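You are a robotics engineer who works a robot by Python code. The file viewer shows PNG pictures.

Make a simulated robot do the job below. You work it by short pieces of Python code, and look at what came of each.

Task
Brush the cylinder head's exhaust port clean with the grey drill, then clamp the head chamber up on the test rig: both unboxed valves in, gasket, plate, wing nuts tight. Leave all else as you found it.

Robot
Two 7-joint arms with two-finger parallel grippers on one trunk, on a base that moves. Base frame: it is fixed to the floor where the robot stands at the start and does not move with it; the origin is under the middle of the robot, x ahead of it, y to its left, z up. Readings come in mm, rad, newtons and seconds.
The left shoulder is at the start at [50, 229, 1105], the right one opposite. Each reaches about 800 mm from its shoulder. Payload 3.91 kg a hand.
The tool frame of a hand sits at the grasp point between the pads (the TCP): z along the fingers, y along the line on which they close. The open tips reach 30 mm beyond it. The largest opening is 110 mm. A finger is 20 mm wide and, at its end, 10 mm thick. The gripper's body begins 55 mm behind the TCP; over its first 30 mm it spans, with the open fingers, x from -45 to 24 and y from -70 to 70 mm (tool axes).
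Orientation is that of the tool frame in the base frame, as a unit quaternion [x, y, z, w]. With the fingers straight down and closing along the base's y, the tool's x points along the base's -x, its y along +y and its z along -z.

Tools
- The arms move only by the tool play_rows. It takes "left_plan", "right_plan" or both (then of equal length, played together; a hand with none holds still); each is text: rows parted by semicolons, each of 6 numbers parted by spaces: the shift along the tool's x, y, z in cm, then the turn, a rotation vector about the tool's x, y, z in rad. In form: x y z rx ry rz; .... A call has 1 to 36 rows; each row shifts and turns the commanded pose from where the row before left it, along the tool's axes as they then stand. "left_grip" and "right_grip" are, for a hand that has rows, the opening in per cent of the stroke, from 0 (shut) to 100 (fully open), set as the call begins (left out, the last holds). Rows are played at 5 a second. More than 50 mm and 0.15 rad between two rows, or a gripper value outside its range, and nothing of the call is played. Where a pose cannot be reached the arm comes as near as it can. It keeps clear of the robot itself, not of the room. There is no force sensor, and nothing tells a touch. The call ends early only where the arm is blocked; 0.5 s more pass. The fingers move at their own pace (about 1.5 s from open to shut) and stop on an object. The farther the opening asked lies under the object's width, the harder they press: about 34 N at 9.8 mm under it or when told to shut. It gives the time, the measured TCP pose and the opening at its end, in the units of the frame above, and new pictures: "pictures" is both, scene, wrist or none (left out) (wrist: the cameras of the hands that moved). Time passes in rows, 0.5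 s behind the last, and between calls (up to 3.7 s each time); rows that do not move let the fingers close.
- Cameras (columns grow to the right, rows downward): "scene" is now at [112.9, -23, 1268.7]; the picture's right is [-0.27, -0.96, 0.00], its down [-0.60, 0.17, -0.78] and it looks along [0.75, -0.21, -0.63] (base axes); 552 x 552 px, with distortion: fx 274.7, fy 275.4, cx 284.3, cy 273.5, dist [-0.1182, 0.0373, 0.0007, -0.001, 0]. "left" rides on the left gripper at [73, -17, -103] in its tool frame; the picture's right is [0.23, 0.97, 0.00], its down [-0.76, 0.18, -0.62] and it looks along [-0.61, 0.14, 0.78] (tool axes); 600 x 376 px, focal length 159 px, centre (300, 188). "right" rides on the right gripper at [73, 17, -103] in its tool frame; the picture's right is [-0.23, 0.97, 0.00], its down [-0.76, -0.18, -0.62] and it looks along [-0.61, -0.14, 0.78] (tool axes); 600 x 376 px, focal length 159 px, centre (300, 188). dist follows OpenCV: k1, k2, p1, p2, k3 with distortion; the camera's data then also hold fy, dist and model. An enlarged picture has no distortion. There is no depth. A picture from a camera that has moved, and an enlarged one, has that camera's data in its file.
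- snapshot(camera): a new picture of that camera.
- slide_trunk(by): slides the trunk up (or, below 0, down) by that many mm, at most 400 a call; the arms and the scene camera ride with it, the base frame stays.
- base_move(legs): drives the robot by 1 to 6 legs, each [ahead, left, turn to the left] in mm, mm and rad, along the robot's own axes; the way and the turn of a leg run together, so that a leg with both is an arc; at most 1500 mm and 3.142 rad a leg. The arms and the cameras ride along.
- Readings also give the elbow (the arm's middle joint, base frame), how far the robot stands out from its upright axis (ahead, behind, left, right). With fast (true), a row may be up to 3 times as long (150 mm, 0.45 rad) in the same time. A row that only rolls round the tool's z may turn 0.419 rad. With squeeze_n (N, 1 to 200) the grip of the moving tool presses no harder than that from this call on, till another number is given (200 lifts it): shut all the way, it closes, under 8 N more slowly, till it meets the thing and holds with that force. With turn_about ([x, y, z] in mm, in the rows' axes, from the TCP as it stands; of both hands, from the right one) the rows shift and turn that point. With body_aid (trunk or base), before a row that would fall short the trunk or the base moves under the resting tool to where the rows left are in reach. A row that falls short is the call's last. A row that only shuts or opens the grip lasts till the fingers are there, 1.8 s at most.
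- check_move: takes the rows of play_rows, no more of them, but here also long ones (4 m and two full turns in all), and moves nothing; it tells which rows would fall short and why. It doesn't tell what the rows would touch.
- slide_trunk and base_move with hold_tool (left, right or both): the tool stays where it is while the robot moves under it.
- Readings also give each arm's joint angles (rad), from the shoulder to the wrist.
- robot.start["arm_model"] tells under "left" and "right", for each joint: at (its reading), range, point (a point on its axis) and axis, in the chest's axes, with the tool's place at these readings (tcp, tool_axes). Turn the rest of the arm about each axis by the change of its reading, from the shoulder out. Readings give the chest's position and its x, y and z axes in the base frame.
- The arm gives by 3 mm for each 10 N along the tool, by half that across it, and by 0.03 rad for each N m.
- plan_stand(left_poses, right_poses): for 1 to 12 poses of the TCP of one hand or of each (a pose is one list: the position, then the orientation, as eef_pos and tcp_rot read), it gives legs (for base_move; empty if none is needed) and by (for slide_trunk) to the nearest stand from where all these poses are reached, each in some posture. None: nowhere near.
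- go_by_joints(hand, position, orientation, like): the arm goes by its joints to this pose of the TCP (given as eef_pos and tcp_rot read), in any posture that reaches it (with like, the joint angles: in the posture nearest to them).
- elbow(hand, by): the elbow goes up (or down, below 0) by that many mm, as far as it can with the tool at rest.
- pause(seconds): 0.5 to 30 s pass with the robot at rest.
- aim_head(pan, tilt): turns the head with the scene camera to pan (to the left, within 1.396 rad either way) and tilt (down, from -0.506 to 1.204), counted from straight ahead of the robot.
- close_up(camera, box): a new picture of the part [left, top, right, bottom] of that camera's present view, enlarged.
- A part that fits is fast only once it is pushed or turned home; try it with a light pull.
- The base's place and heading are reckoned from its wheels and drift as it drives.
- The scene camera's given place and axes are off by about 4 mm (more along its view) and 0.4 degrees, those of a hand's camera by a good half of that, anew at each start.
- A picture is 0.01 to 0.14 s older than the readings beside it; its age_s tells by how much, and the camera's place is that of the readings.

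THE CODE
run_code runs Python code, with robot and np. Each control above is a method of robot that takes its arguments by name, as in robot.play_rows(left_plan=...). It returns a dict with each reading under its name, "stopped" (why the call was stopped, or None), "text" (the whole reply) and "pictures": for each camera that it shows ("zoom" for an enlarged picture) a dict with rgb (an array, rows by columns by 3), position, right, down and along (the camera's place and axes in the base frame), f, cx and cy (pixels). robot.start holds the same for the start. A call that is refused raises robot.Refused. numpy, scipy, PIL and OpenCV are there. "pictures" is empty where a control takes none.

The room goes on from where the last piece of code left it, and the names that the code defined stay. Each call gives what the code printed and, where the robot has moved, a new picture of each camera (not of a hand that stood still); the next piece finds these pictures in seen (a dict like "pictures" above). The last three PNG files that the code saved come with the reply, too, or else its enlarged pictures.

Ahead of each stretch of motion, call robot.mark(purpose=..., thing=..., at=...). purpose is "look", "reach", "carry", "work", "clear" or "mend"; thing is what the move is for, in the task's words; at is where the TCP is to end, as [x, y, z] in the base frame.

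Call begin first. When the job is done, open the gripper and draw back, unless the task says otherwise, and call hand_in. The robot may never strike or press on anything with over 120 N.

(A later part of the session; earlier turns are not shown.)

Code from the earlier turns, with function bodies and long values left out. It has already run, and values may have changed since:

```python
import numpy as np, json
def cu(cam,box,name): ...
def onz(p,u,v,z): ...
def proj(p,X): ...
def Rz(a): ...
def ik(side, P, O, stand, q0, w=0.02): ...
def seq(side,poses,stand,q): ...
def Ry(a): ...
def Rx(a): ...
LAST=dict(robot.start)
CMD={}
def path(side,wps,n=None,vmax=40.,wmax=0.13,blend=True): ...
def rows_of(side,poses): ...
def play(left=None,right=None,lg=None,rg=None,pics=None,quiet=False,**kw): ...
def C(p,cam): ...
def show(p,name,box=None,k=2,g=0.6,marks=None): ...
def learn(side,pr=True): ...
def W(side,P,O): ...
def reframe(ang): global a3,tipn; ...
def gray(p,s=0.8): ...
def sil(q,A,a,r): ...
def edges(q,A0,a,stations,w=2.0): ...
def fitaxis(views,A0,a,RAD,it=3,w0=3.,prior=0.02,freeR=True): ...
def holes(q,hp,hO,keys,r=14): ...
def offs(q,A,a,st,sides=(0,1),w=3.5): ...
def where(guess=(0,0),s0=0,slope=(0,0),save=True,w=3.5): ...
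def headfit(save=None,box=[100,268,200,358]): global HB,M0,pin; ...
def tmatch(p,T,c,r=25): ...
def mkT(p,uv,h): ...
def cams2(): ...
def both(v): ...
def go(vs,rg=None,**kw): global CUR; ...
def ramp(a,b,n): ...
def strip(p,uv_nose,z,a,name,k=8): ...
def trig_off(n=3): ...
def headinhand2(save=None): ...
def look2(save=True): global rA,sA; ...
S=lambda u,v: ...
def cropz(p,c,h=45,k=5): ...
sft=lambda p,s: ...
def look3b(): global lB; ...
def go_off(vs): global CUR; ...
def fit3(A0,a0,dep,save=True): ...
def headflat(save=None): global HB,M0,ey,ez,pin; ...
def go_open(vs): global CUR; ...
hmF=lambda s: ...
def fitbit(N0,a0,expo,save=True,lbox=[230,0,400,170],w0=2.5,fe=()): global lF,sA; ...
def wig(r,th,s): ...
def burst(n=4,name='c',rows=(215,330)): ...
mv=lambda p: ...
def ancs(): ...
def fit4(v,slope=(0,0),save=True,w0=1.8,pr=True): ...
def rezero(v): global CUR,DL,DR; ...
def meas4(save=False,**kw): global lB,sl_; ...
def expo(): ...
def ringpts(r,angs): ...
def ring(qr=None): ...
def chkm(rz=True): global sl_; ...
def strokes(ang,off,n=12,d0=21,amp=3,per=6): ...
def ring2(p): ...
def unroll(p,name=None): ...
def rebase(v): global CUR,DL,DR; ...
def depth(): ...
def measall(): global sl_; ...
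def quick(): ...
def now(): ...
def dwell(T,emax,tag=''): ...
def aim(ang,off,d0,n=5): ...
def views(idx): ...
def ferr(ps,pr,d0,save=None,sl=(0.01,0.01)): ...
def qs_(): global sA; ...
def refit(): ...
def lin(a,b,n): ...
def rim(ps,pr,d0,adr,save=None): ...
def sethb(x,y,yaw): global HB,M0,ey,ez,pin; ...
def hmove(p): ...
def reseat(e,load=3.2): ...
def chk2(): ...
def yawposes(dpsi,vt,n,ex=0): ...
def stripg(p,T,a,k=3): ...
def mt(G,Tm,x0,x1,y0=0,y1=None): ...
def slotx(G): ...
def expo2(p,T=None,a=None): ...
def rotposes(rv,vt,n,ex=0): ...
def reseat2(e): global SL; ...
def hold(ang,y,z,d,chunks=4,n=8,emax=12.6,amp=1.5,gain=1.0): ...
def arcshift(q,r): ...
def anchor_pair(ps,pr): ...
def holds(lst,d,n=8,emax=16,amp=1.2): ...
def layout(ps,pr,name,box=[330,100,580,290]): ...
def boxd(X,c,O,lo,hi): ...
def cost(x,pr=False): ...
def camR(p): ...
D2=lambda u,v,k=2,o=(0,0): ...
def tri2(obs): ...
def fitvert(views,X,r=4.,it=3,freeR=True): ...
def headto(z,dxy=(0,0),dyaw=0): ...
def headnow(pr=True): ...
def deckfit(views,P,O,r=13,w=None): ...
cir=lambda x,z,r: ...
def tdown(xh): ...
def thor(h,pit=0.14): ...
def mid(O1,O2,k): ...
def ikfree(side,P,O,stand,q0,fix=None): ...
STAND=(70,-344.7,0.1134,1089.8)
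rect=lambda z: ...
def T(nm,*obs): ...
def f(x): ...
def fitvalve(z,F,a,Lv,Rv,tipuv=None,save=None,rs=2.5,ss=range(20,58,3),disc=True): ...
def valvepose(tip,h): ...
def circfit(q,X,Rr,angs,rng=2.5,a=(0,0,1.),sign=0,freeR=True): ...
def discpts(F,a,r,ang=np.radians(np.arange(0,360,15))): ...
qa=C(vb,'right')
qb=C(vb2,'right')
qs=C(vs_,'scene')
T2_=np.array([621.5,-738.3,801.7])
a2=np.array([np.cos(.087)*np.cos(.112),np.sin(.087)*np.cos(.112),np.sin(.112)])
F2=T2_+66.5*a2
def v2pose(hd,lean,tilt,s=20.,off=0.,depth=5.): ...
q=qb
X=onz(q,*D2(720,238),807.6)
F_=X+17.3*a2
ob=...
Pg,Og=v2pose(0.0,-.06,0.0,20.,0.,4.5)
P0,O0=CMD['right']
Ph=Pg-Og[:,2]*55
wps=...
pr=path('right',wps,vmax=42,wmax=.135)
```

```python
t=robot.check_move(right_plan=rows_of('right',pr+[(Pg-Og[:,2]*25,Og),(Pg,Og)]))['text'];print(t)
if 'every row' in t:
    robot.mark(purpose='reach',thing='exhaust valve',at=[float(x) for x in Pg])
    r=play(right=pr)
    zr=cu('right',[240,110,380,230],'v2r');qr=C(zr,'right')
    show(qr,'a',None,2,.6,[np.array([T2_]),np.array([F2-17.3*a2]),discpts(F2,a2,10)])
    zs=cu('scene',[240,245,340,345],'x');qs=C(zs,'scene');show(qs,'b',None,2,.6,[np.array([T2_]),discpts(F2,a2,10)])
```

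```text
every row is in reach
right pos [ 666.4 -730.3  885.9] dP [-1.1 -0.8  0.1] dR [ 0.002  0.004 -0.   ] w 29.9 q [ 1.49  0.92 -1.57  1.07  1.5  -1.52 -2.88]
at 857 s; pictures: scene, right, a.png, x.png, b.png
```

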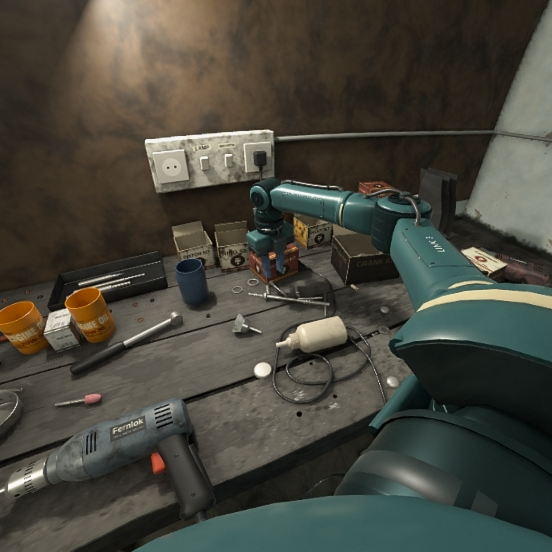

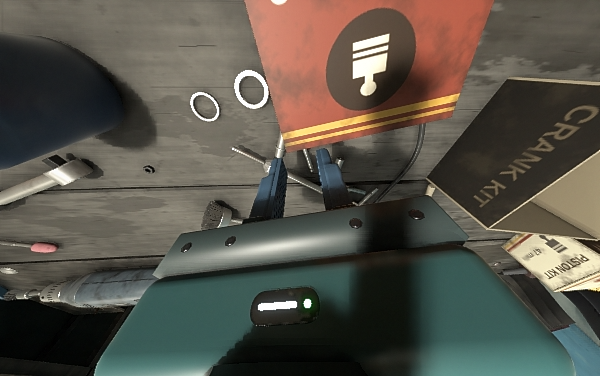

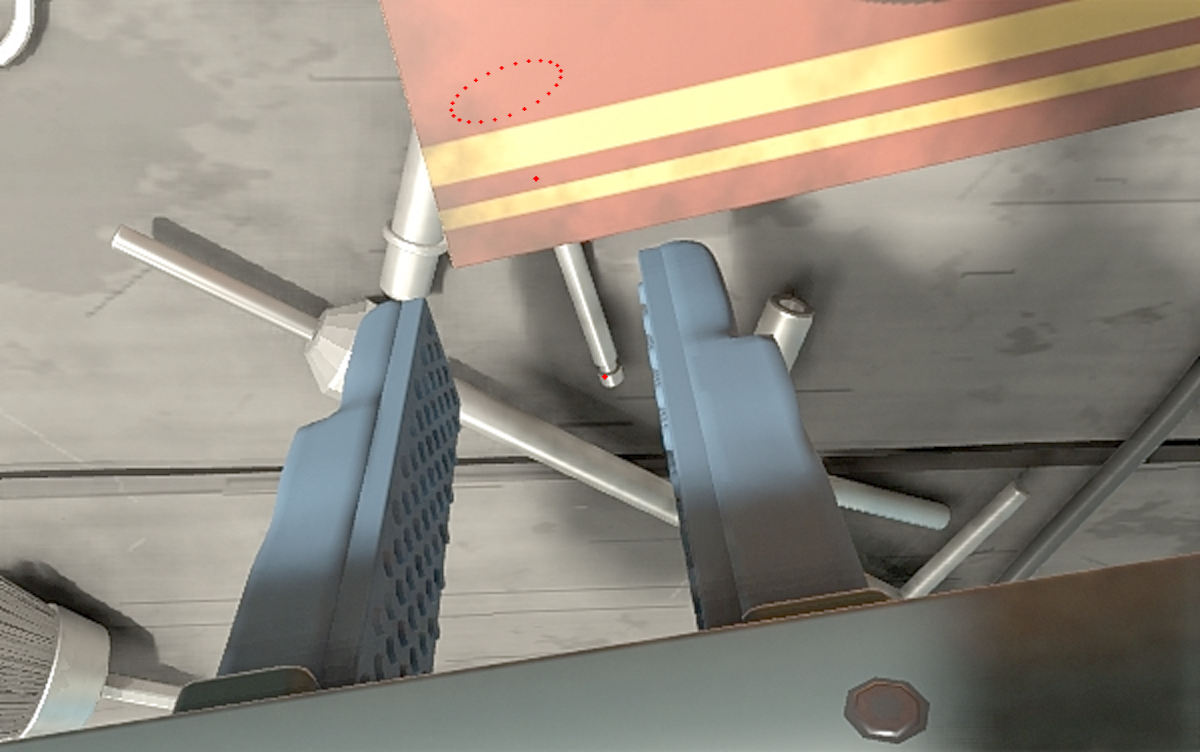

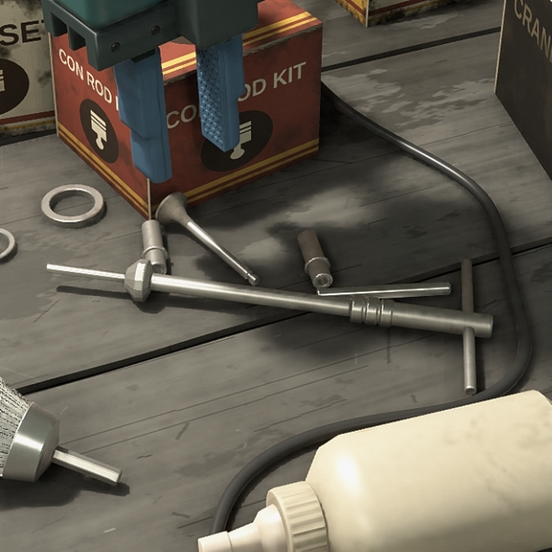

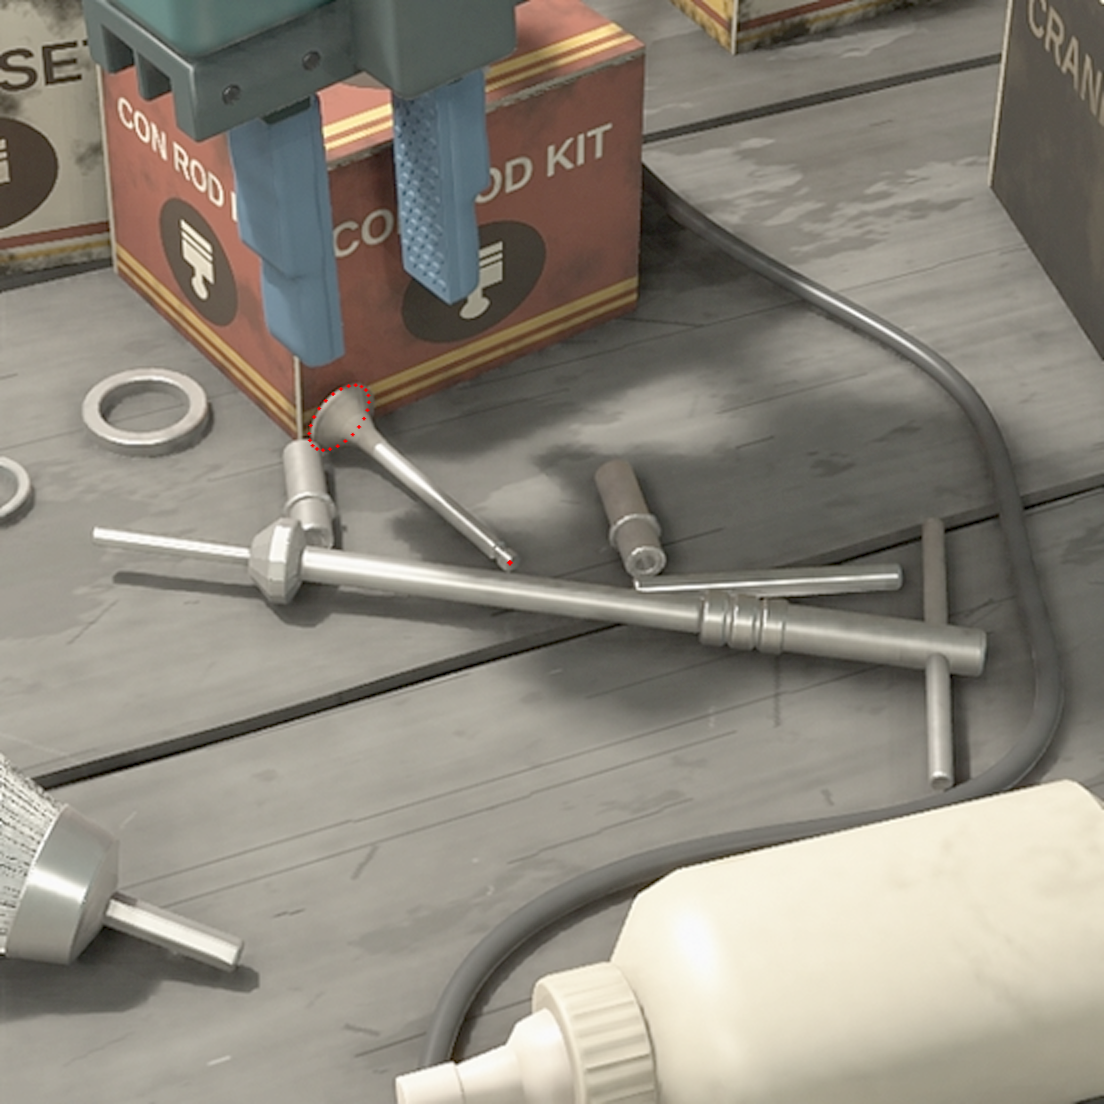

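```python
Pt,Ot=learn('right')
print('tip',onz(qr,*D2(611,376),801.7),'stem',onz(qr,*D2(568,246),805.5))
print('corner',tri2([(qr,D2(455,267)),(qs,D2(294,163))]))
for z in (875,882): print(z,onz(qr,*D2(455,267),z),onz(qr,*D2(1199,108),z))
print('far corner top/bottom',onz(qs,*D2(637,303),799.2),onz(qs,*D2(299,437),799.2))
X=onz(qs,*D2(637,303),799.2)
for z in (870,875,880,885): print(z,proj(qs,[X[0],X[1],z])*2)
print('guide',onz(qr,*D2(404,292),805.5),onz(qr,*D2(414,240),805.5))
```

```text
right true [ 665.57 -729.85  885.09] cmd-true [1.96 0.3  0.66] [-0.002 -0.004  0.001]
tip [ 621.174 -739.739  801.7  ] stem [ 654.872 -737.025  805.5  ]
corner (array([ 693.152, -725.865,  886.718]), array([ 0.1,  0. , -0.1,  0. ]))
875 [ 687.857 -724.183  875.   ] [ 685.119 -811.531  875.   ]
882 [ 691.044 -725.147  882.   ] [ 688.477 -807.034  882.   ]
far corner top/bottom [ 691.927 -836.12   799.2  ] [ 697.472 -726.507  799.2  ]
870 [644.213  84.274]
875 [644.788  68.01 ]
880 [645.367  51.627]
885 [645.95   35.124]
guide [ 653.635 -703.363  805.5  ] [ 663.6   -708.576  805.5  ]
at 857 s; pictures: none, as the robot has not moved
```

```python
T2_=np.array([621.3,-739.7,801.7]);F2=T2_+66.5*a2
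Pg,Og=v2pose(0.04,-.06,-.025,20.,1.0,4.5);print(Pg)
r=play(right=path('right',[W('right',Pg-Og[:,2]*12,Og)],n=6),rg=11)
Pt,Ot=learn('right');print(Og.T@(Pt-Pg))
zs=cu('scene',[250,262,310,322],'x');qs=C(zs,'scene');show(qs,'b',None,2,.6,[np.array([T2_]),discpts(F2,a2,10)])
```

```text
[ 666.717 -735.269  830.906]
right pos [ 668.3 -734.9  844.4] dP [-0.  -0.6  0.9] dR [-0.001  0.     0.002] w 11.8 q [ 1.41  0.92 -1.56  1.06  1.48 -1.4  -2.92]
right true [ 668.28 -732.6   845.15] cmd-true [ 0.06 -1.67 -1.61] [-0.001  0.    -0.001]
[  2.031  -1.747 -14.331]
at 859 s; pictures: scene, right, x.png, b.png
```

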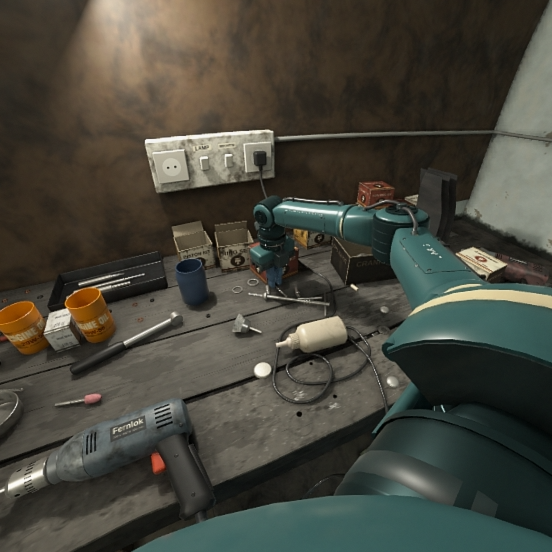

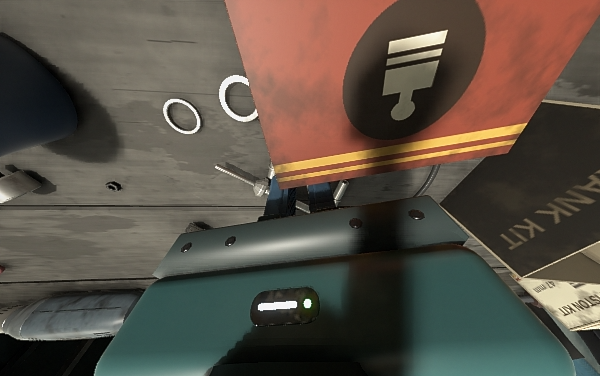

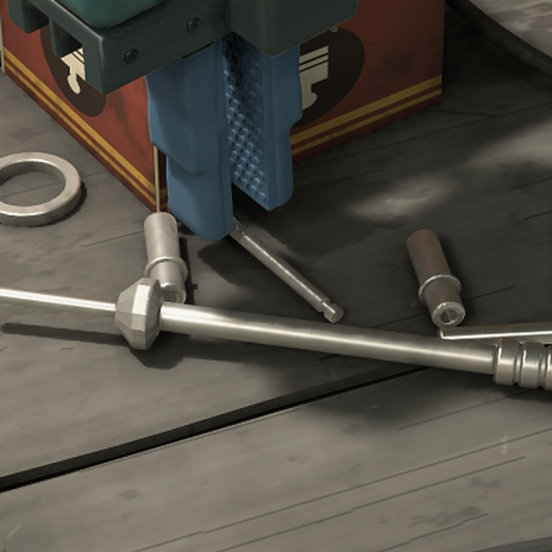

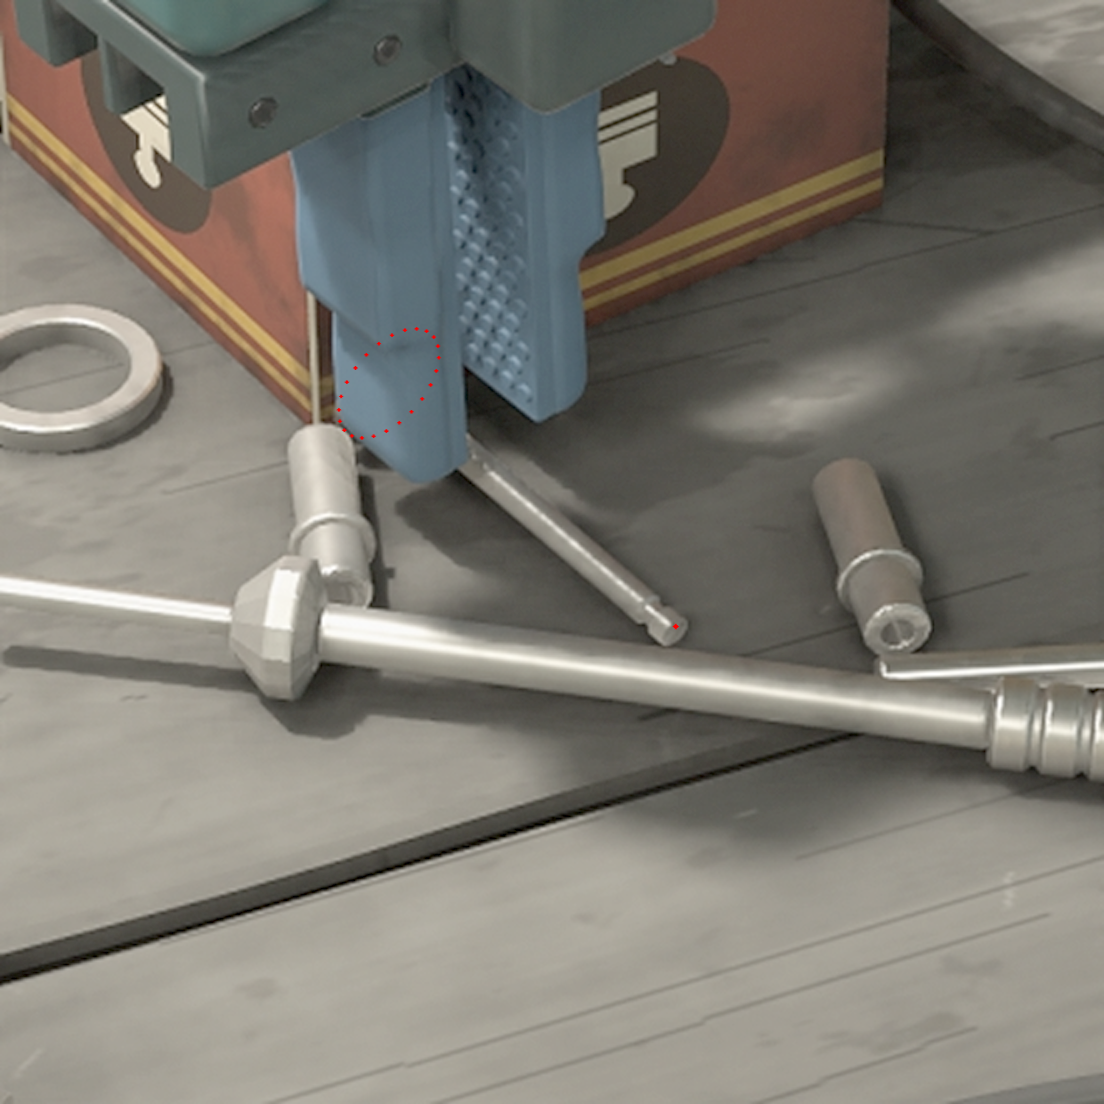

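```python
zr2=cu('right',[240,110,380,230],'v2r');qr2=C(zr2,'right');zw=cu('right',[150,60,330,210],'v2w');qw=C(zw,'right')
Xc,res=tri2([(qr,D2(455,267)),(qs if 0 else C(zs,'scene'),(0,0))]) if 0 else (None,None)
Xp=onz(qr,*D2(119,236),812)
show(qr2,'a',None,2,.6,[np.array([[693.15,-725.87,886.7],[691.04,-725.15,882]]),np.array([onz(qr,*D2(404,292),805.5)])])
show(qw,'b',None,2,.6,[np.array([Xp,onz(qr,*D2(119,236),815)])])
```

```text
at 859 s; pictures: v2w.png, a.png, b.png
```

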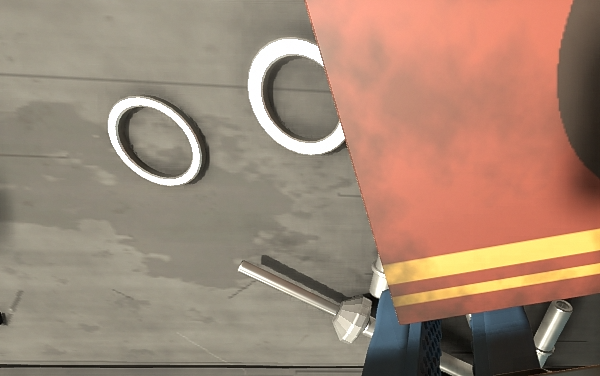

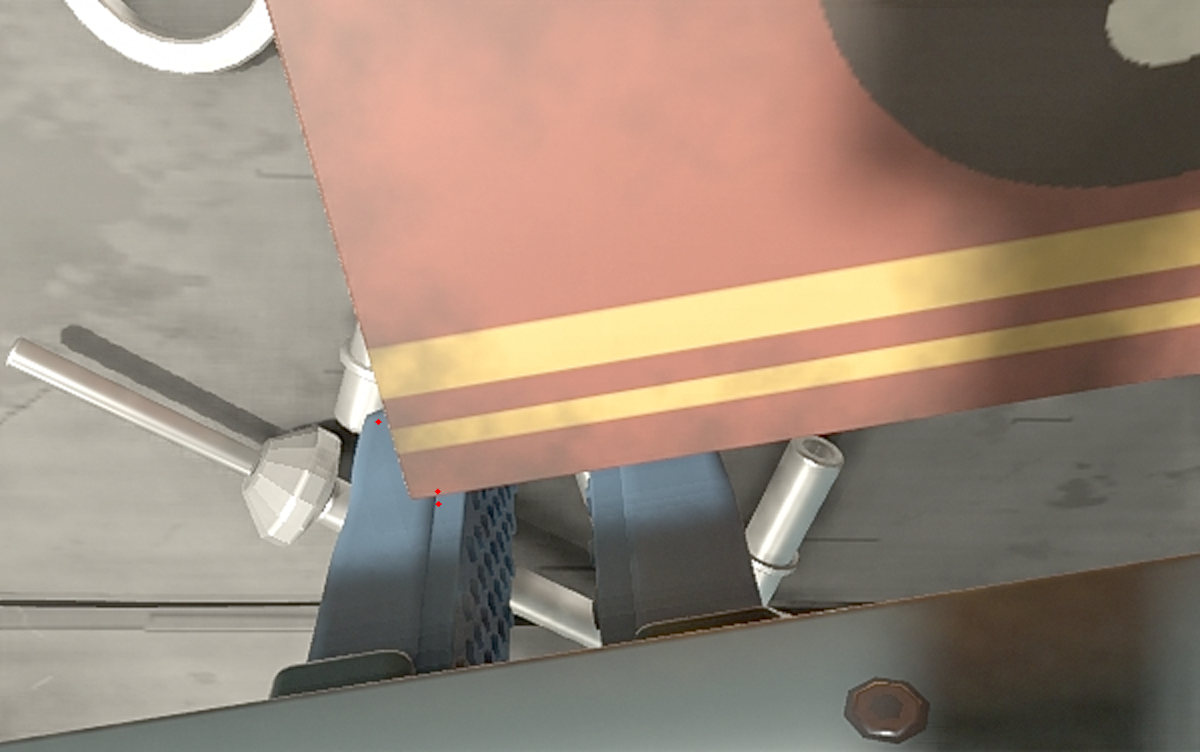

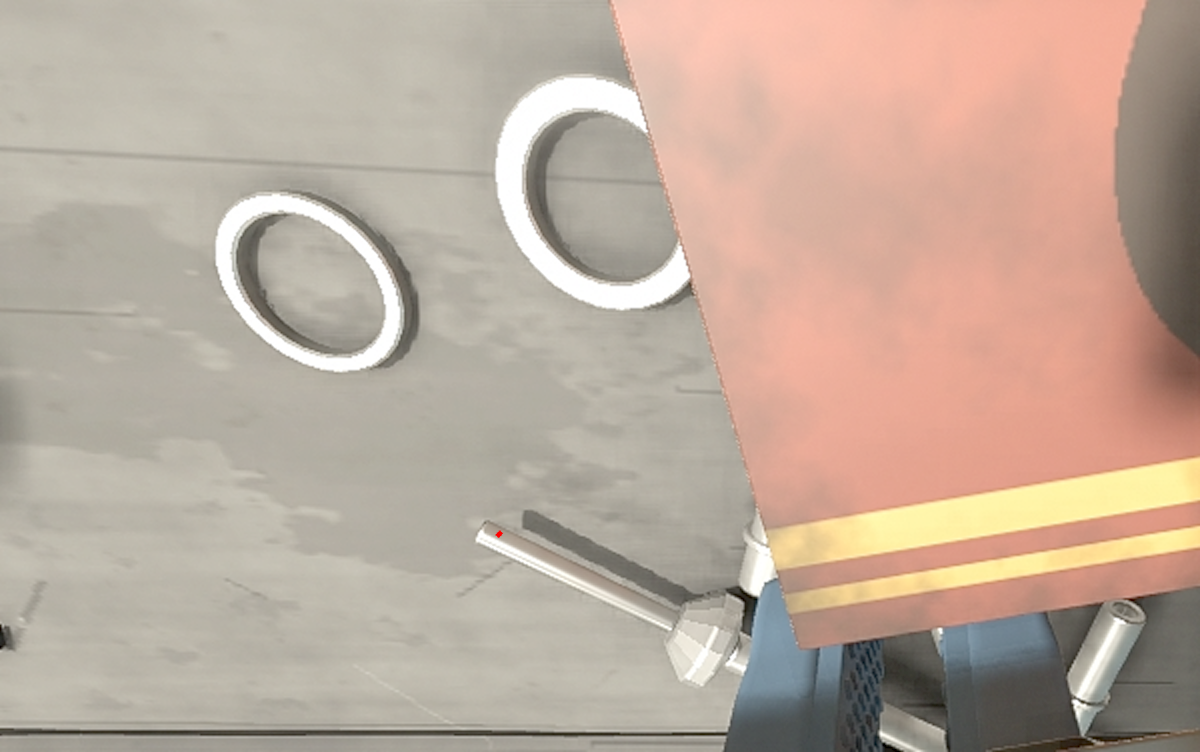

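```python
P0,O0=CMD['right']
r=play(right=path('right',[(P0+[-.8,0.2,-13.0],O0)],n=4))
Pt,Ot=learn('right')
zs=cu('scene',[250,262,310,322],'x');qs=C(zs,'scene');show(qs,'b',None,2,.6,[np.array([T2_]),discpts(F2,a2,10)])
```

```text
right pos [ 667.8 -735.3  830.7] dP [ 0.3 -1.2  0.2] dR [-0.001  0.     0.002] w 11.8 q [ 1.38  0.92 -1.56  1.04  1.48 -1.38 -2.93]
right true [ 668.75 -734.17  831.47] cmd-true [-1.2   0.11 -0.93] [-0.001  0.    -0.002]
at 860 s; pictures: scene, right, x.png, b.png
```

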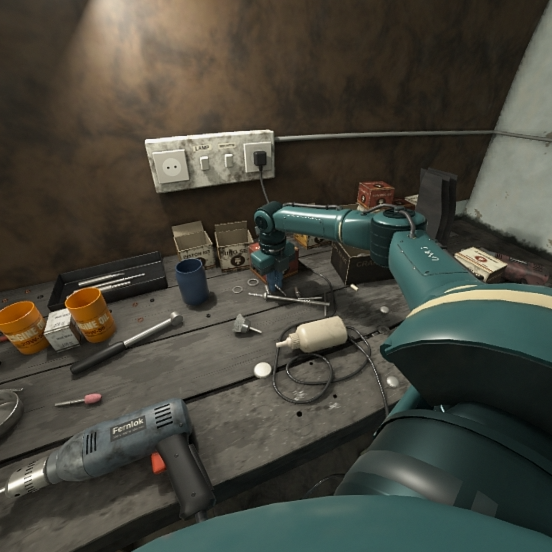

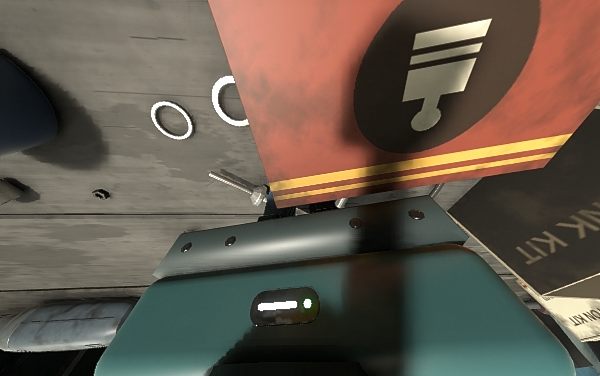

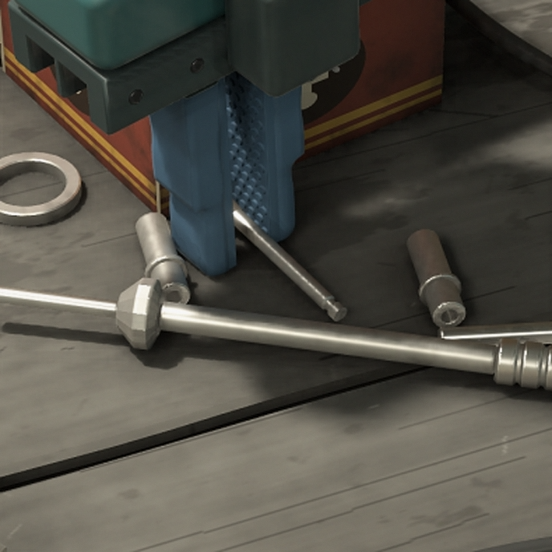

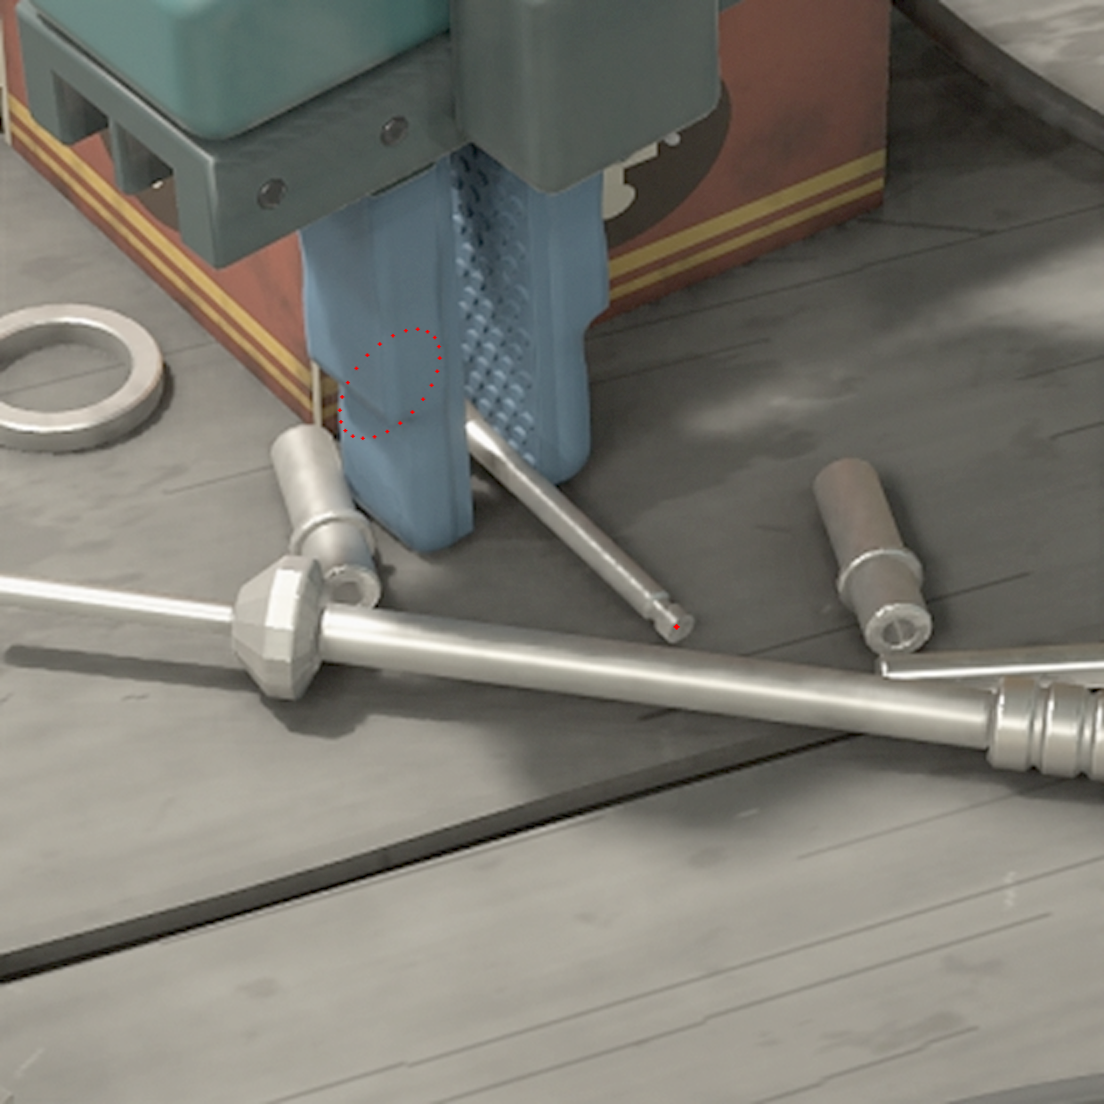

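```python
P0,O0=CMD['right']
r=play(right=[(P0+[0,0,-1.0],O0)]*5,rg=0,squeeze_n=20)
Pt,Ot=learn('right')
zs=cu('scene',[250,262,310,322],'x');qs=C(zs,'scene');show(qs,'b',None,2,.6,[np.array([T2_]),discpts(F2,a2,10)])
```

```text
right pos [ 667.6 -734.9  830.5] dP [ 0.1 -0.8  1. ] dR [-0.001 -0.004  0.004] w 3.5 q [ 1.38  0.92 -1.56  1.05  1.47 -1.38 -2.92]
right true [ 668.55 -733.72  831.23] cmd-true [-1.   -0.35 -1.69] [ 0.     0.002 -0.002]
at 862 s; pictures: scene, right, x.png, b.png
```

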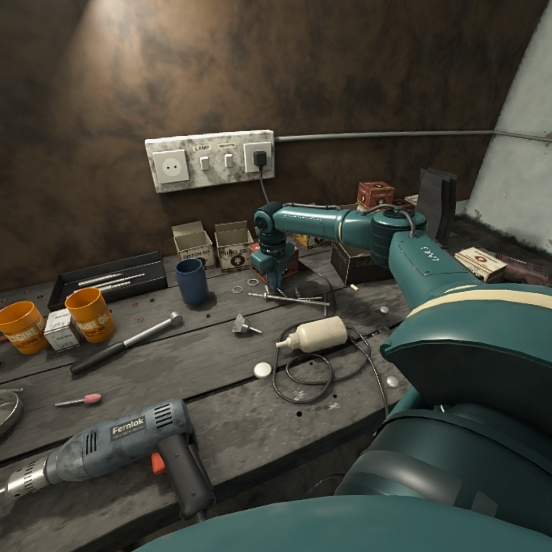

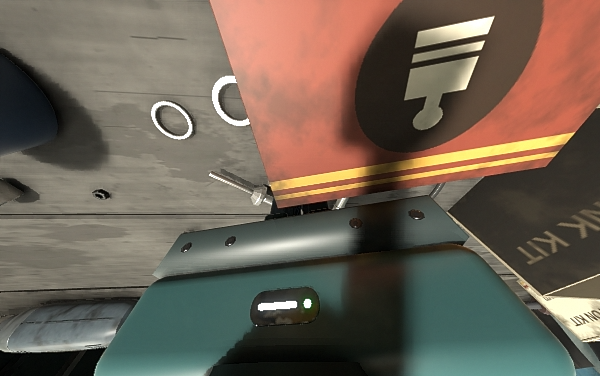

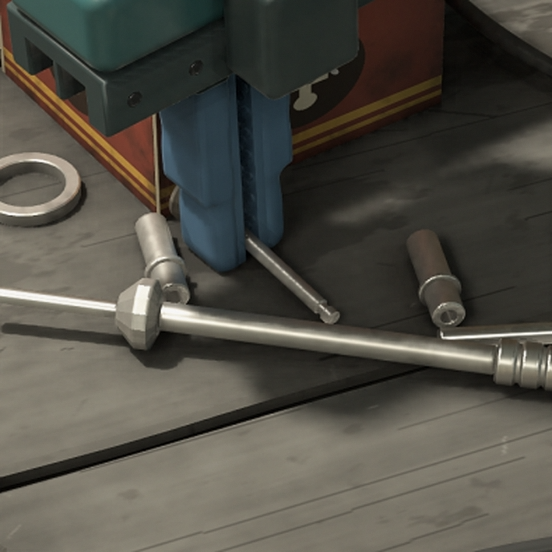

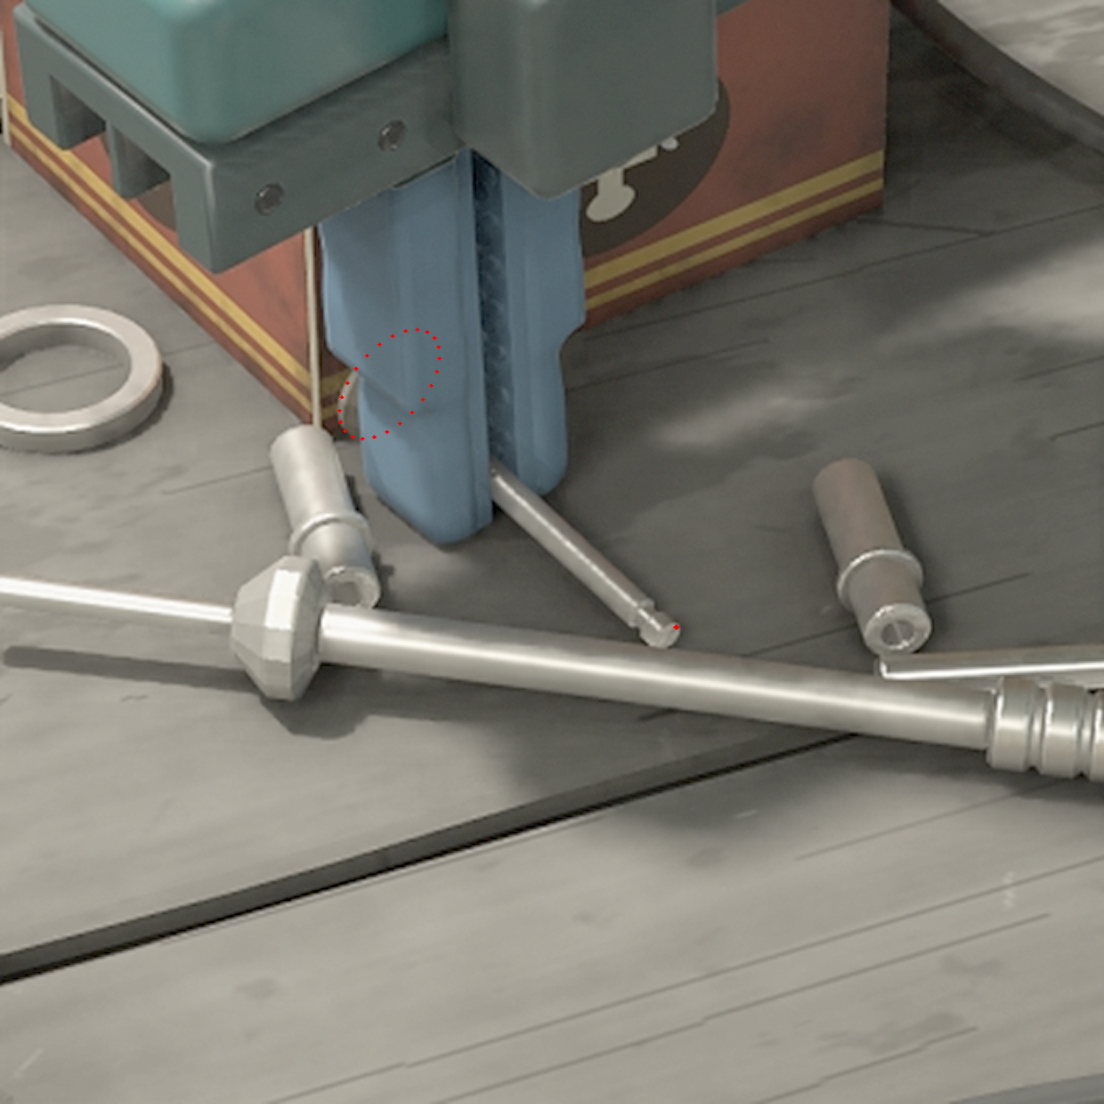

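```python
print({k:v for k,v in LAST.items() if k not in('pictures','text')})
VF=np.array([19.,0,21.7]);VA=np.array([np.cos(.087),0,-np.sin(.087)]);LV=66.5
GE=np.array([565.5,26.7,893.7])
for st in ((180,0,-.2,1090),(200,0,-.2,1090),(200,40,-.2,1090),(170,-40,-.1,1090)):
    print(st)
    for h in (.3,.45):
        P,O=valvepose(GE+[0,0,-34],h);print(' R',h,ikfree('right',P,O,st,[1.0,0,-1.3,1.8,-0.4,-0.6,-1.5]))
    for n,P,h in (('obs',[565,100,1006],-1.57),('gask',[802,338,840],-1.6),('nut',[850,310,845],-1.6),('rig',[555,35,925],-1.6),('stB',[564,-10,945],-1.6)):
        print(' L',n,ikfree('left',P,tdown(h),st,[1.3,1.0,-1.2,1.5,-1.5,1.6,0]))
```

```text
{'stopped': None, 'clock': 861.5, 'left_eef_pos': [512.4, 74.6, 1006.2], 'left_tcp_rot': [0.952, -0.307, 0.009, 0.002], 'left_gripper_width': 22.1, 'left_joint angles': [1.525, 1.044, -1.236, 1.546, -1.6, 1.847, -0.243], 'left_elbow': [235.4, 164.2, 1108.8], 'right_eef_pos': [667.6, -734.9, 830.5], 'right_tcp_rot': [0.999, 0.023, 0.017, 0.031], 'right_gripper_width': 3.5, 'right_joint angles': [1.382, 0.916, -1.56, 1.047, 1.471, -1.375, -2.925], 'right_elbow': [371.5, -778.1, 1072.3], "right joints allow a turn about the tool's z of": [5.934, 0.0], 'trunk travel left (down, up)': [-332.0, 171.0], 'robot x, y, heading': [70.9, -344.0, 0.111], 'stands out': [647.0, 295.0, 553.0, 521.0], 'chest position': [69.2, -344.2, 1112.3], 'chest axes': [[0.9936, 0.1131, 0.0002], [-0.1131, 0.9936, -0.0002], [-0.0002, 0.0001, 1.0]], 'head pan, tilt': [-0.752, 0.62]}
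(180, 0, -0.2, 1090)
 R 0.3 (array([ 0.7 ,  0.25, -1.58,  2.2 , -0.68, -1.36, -1.88]), 0.0, array([ 365., -328.,  856.]))
 R 0.45 (array([ 0.77,  0.35, -1.58,  2.24, -0.6 , -1.18, -1.84]), 0.0, array([ 368., -362.,  875.]))
 L obs (array([ 1.56,  0.83, -1.17,  2.13, -1.36,  1.9 , -0.03]), 0.0, array([ 536.,  381., 1094.]))
 L gask (array([ 1.32,  0.94, -1.34,  1.07, -1.71,  1.53, -1.29]), 0.0, array([ 511.,  411., 1046.]))
 L nut (array([ 1.4 ,  0.71, -1.38,  0.71, -1.72,  1.52, -1.41]), 0.0, array([ 552.,  348., 1052.]))
 L rig (array([ 1.42,  0.64, -1.32,  2.12, -1.59,  1.77,  0.06]), 0.0, array([ 561.,  330., 1057.]))
 L stB (array([ 1.48,  0.49, -1.33,  1.98, -1.56,  1.79,  0.08]), 0.0, array([ 577.,  283., 1070.]))
(200, 0, -0.2, 1090)
 R 0.3 (array([ 0.66,  0.25, -1.6 ,  2.24, -0.73, -1.4 , -1.91]), 0.0, array([ 375., -326.,  848.]))
 R 0.45 (array([ 0.73,  0.35, -1.61,  2.28, -0.64, -1.22, -1.86]), 0.0, array([ 380., -361.,  868.]))
 L obs (array([ 1.56,  0.83, -1.16,  2.2 , -1.33,  1.89,  0.04]), 0.0, array([ 555.,  383., 1096.]))
 L gask (array([ 1.3 ,  1.02, -1.33,  1.2 , -1.71,  1.53, -1.23]), 0.0, array([ 516.,  428., 1046.]))
 L nut (array([ 1.37,  0.81, -1.37,  0.9 , -1.72,  1.53, -1.31]), 0.0, array([ 557.,  376., 1049.]))
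 L rig (array([ 1.42,  0.64, -1.32,  2.18, -1.58,  1.77,  0.13]), 0.0, array([ 581.,  329., 1056.]))
 L stB (array([ 1.48,  0.48, -1.33,  2.04, -1.55,  1.79,  0.15]), 0.0, array([ 597.,  282., 1070.]))
(200, 40, -0.2, 1090)
 R 0.3 (array([ 0.66,  0.4 , -1.58,  2.33, -0.72, -1.34, -1.88]), 0.0, array([ 359., -329.,  857.]))
 R 0.45 (array([ 0.73,  0.51, -1.58,  2.36, -0.64, -1.15, -1.83]), 0.0, array([ 359., -363.,  880.]))
 L obs (array([ 1.58,  0.69, -1.2 ,  2.14, -1.35,  1.88,  0.11]), 0.0, array([ 576.,  385., 1101.]))
 L gask (array([ 1.31,  0.97, -1.34,  1.25, -1.72,  1.53, -1.13]), 0.0, array([ 526.,  456., 1044.]))
 L nut (array([ 1.38,  0.76, -1.37,  0.95, -1.72,  1.54, -1.22]), 0.0, array([ 564.,  403., 1048.]))
 L rig (array([ 1.44,  0.5 , -1.35,  2.09, -1.59,  1.76,  0.17]), 0.0, array([ 595.,  327., 1058.]))
 L stB (array([ 1.5 ,  0.35, -1.35,  1.93, -1.56,  1.78,  0.17]), 0.0, array([ 604.,  282., 1073.]))
(170, -40, -0.1, 1090)
 R 0.3 (array([ 0.68,  0.17, -1.55,  2.12, -0.71, -1.44, -1.89]), 0.0, array([ 388., -326.,  851.]))
 R 0.45 (array([ 0.75,  0.28, -1.56,  2.18, -0.62, -1.27, -1.85]), 0.0, array([ 395., -360.,  867.]))
 L obs (array([ 1.55,  0.81, -1.18,  2.06, -1.4 ,  1.91, -0.2 ]), 0.0, array([ 489.,  372., 1093.]))
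 L gask (array([ 1.39,  0.72, -1.38,  0.74, -1.71,  1.52, -1.5 ]), 0.0, array([ 502.,  349., 1049.]))
 L nut (array([ 1.47,  0.37, -1.41,  0.13, -1.71,  1.46, -1.74]), 6.2, array([ 545.,  246., 1062.]))
 L rig (array([ 1.43,  0.65, -1.32,  2.07, -1.6 ,  1.77, -0.09]), 0.0, array([ 516.,  327., 1057.]))
 L stB (array([ 1.49,  0.49, -1.33,  1.94, -1.57,  1.79, -0.06]), 0.0, array([ 536.,  282., 1071.]))
at 862 s; pictures: none, as the robot has not moved
```

```python
ST2=(195,0,-.2,1112)
for dz in (40,-34):
  P,O=valvepose(GE+[0,0,dz],.45)
  q0=[0.73,0.35,-1.61,2.28,-0.64,-1.22,-1.86]
  for q1 in (.8,1.0,1.2,1.4,1.6,1.8):
    o=ikfree('right',P,O,ST2,q0,fix=(0,q1));q0=o[0];print(dz,o)
def tostand(P,O,frm,to):
    Rr=Rz(to[2]-frm[2]);return np.array([to[0],to[1],0])+Rr@(np.array(P)-[frm[0],frm[1],0]),Rr@O
Ph2,Oh2=valvepose(GE+[0,0,45],.45)
Pc,Oc=tostand(Ph2,Oh2,ST2,(70.9,-344,.111));print(Ph2,Pc)
P0,O0=CMD['right']
wps=[(P0+[-3,1,18],O0),(P0+[-12,6,70],O0),(np.array([600,-620,965.]),mid(O0,Oc,.2)),(np.array([470,-380,990.]),mid(O0,Oc,.7)),(Pc,Oc)]
pr=path('right',wps,vmax=40,wmax=.13);print(len(pr))
print(robot.check_move(right_plan=rows_of('right',pr))['text'])
q=LAST['right_joint angles']
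for P,O in pr[::2]+[pr[-1]]:
    q,e1,e2,el=ik('right',P,O,(70,-344.7,.1134,1112),q);print(P.round(),q.round(2),e1,el.round())
```

```text
40 (array([ 0.8 ,  0.3 , -1.51,  2.37, -0.47, -1.31, -1.98]), 0.0, array([ 397., -349.,  903.]))
40 (array([ 1.  ,  0.3 , -1.65,  2.37, -0.44, -1.4 , -1.8 ]), 0.0, array([ 432., -356.,  947.]))
40 (array([ 1.2 ,  0.27, -1.8 ,  2.37, -0.39, -1.48, -1.62]), 0.0, array([ 462., -353.,  998.]))
40 (array([ 1.4 ,  0.21, -1.93,  2.37, -0.32, -1.55, -1.42]), 0.0, array([ 484., -340., 1053.]))
40 (array([ 1.6 ,  0.12, -2.07,  2.37, -0.24, -1.61, -1.21]), 0.0, array([ 498., -316., 1112.]))
40 (array([ 1.8 , -0.  , -2.18,  2.37, -0.13, -1.66, -0.97]), 0.0, array([ 500., -278., 1171.]))
-34 (array([ 0.8 ,  0.36, -1.71,  2.22, -0.68, -1.23, -1.73]), 0.0, array([ 388., -365.,  903.]))
-34 (array([ 1.  ,  0.32, -1.88,  2.22, -0.64, -1.35, -1.57]), 0.0, array([ 428., -361.,  945.]))
-34 (array([ 1.2 ,  0.24, -2.04,  2.22, -0.57, -1.47, -1.39]), 0.0, array([ 463., -345.,  993.]))
-34 (array([ 1.4 ,  0.12, -2.2 ,  2.22, -0.46, -1.59, -1.18]), 0.0, array([ 492., -314., 1048.]))
-34 (array([ 1.6 , -0.06, -2.35,  2.22, -0.32, -1.69, -0.93]), 0.0, array([ 508., -265., 1107.]))
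-34 (array([ 1.8 , -0.28, -2.48,  2.22, -0.13, -1.76, -0.63]), 0.0, array([ 503., -197., 1164.]))
[544.548  16.579 988.157] [ 398.606 -221.251  988.157]
19
right hand would fall short: row 13, 14, 15 (row 13: joint 4 at its end (1 is at the shoulder); short by 23.0 mm and 0.07 rad; another posture of the arm reaches the last pose; with body_aid the robot looks for a place from which the rows are in reach)
[ 666. -733.  841.] [ 1.4   0.93 -1.56  1.08  1.47 -1.4  -2.91] 0.0 [ 369. -780. 1078.]
[ 653. -723.  902.] [ 1.5   1.   -1.53  1.23  1.48 -1.52 -2.84] 0.0 [ 356. -795. 1101.]
[ 622. -663.  939.] [ 1.53  1.13 -1.48  1.61  1.47 -1.45 -2.65] 0.0 [ 326. -819. 1108.]
[ 589. -600.  967.] [ 1.54  1.19 -1.44  1.92  1.42 -1.35 -2.48] 0.0 [ 309. -831. 1111.]
[ 553. -532.  974.] [ 1.5   1.21 -1.42  2.2   1.23 -1.2  -2.26] 0.0 [ 304. -834. 1107.]
[ 516. -465.  981.] [ 1.43  1.14 -1.41  2.41  0.92 -1.14 -2.  ] 0.0 [ 322. -821. 1095.]
[ 479. -397.  988.] [ 1.28  0.93 -1.35  2.49  0.59 -1.23 -1.86] 12.2 [ 365. -779. 1058.]
[ 446. -327.  989.] [ 1.08  0.63 -1.38  2.49  0.13 -1.38 -1.84] 17.9 [ 396. -706.  991.]
[ 414. -257.  989.] [ 1.    0.41 -1.55  2.45 -0.27 -1.42 -1.84] 0.0 [ 402. -644.  955.]
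[ 399. -221.  988.] [ 0.98  0.3  -1.62  2.37 -0.43 -1.4  -1.83] 0.0 [ 403. -610.  943.]
[ 399. -221.  988.] [ 0.98  0.3  -1.62  2.37 -0.43 -1.4  -1.83] 0.0 [ 403. -610.  943.]
at 862 s; pictures: scene
```

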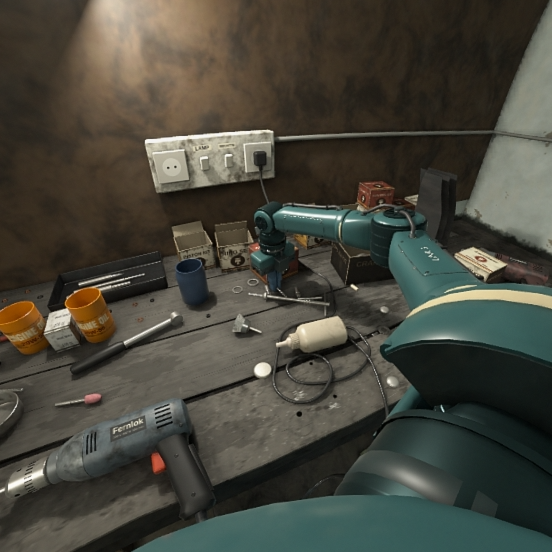

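```python
ST2=(175,0,-.2,1112)
Ph2,Oh2=valvepose(GE+[0,0,35],.45)
Pc,Oc=tostand(Ph2,Oh2,ST2,(70.9,-344,.111));print(Ph2,Pc)
wps=[(P0+[-3,1,18],O0),(P0+[-12,6,70],O0),(np.array([620,-620,960.]),mid(O0,Oc,.15)),(np.array([540,-400,980.]),mid(O0,Oc,.6)),(np.array([470,-280,980.]),mid(O0,Oc,.87)),(Pc,Oc)]
pr=path('right',wps,vmax=40,wmax=.13);print(len(pr))
PL,OL=CMD['left'];pl=path('left',[(PL+[33,7,0],OL)],n=8)
print(robot.check_move(right_plan=rows_of('right',pr),left_plan=rows_of('left',pl+[pl[-1]]*(len(pr)-8)))['text'])
q=LAST['right_joint angles']
for P,O in pr[::2]+[pr[-1]]:
    q,e1,e2,el=ik('right',P,O,(70,-344.7,.1134,1112),q);print(P.round(),q.round(2),e1,el.round())
```

```text
[544.548  16.579 978.157] [ 417.646 -215.131  978.157]
19
every row is in reach
[ 666. -733.  841.] [ 1.4   0.93 -1.56  1.08  1.47 -1.4  -2.91] 0.0 [ 369. -780. 1078.]
[ 654. -723.  902.] [ 1.5   1.   -1.53  1.23  1.48 -1.52 -2.84] 0.0 [ 357. -794. 1101.]
[ 633. -658.  939.] [ 1.54  1.07 -1.49  1.54  1.47 -1.49 -2.65] 0.0 [ 341. -808. 1109.]
[ 609. -590.  963.] [ 1.55  1.1  -1.45  1.81  1.42 -1.39 -2.47] 0.0 [ 334. -814. 1111.]
[ 583. -518.  969.] [ 1.5   1.09 -1.43  2.06  1.24 -1.23 -2.27] 0.0 [ 335. -813. 1104.]
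[ 556. -445.  976.] [ 1.43  1.01 -1.41  2.24  0.94 -1.15 -2.04] 0.0 [ 354. -796. 1090.]
[ 525. -375.  980.] [ 1.33  0.85 -1.42  2.36  0.55 -1.17 -1.85] 0.0 [ 382. -762. 1062.]
[ 486. -308.  980.] [ 1.2   0.65 -1.5   2.4   0.12 -1.25 -1.75] 0.0 [ 405. -710. 1020.]
[ 442. -245.  979.] [ 1.11  0.43 -1.61  2.36 -0.25 -1.32 -1.73] 0.0 [ 416. -646.  981.]
[ 418. -215.  978.] [ 1.07  0.31 -1.67  2.31 -0.41 -1.35 -1.73] 0.0 [ 415. -613.  965.]
[ 418. -215.  978.] [ 1.07  0.31 -1.67  2.31 -0.41 -1.35 -1.73] 0.0 [ 415. -613.  965.]
at 862 s; pictures: scene
```

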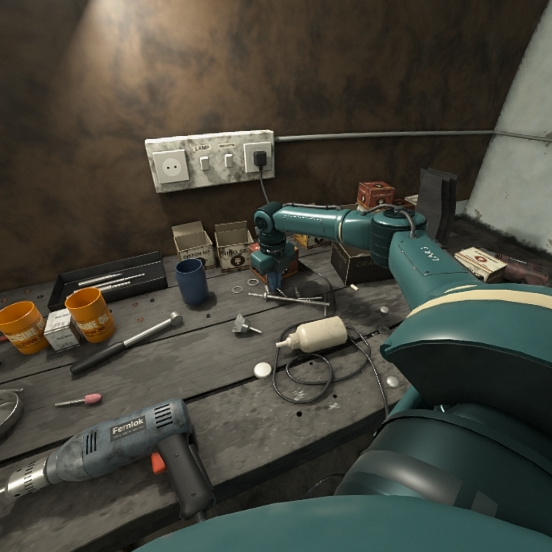

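```python
robot.mark(purpose='carry',thing='exhaust valve',at=[float(x) for x in Ph2])
r=play(right=pr,left=pl)
print(LAST['right_elbow'],LAST['stands out'],LAST['chest position'])
zr=cu('right',[265,130,345,210],'v2r')
zs=cu('scene',[250,262,310,322],'x')
```

```text
left pos [ 544.9   81.5 1007.6] dP [-0.6  0.   1.3] dR [ 0.001  0.002 -0.   ] w 22.1 q [ 1.55  0.94 -1.24  1.37 -1.65  1.86 -0.32]
right pos [ 417.4 -216.9  978.7] dP [-0.2 -1.8  0.5] dR [ 0.003 -0.001 -0.002] w 3.5 q [ 1.14  0.31 -1.7   2.32 -0.37 -1.38 -1.68]
[424.4, -612.3, 974.3] [611.0, 295.0, 533.0, 367.0] [68.9, -344.0, 1105.4]
at 866 s; pictures: scene, right, left, v2r.png, x.png
```

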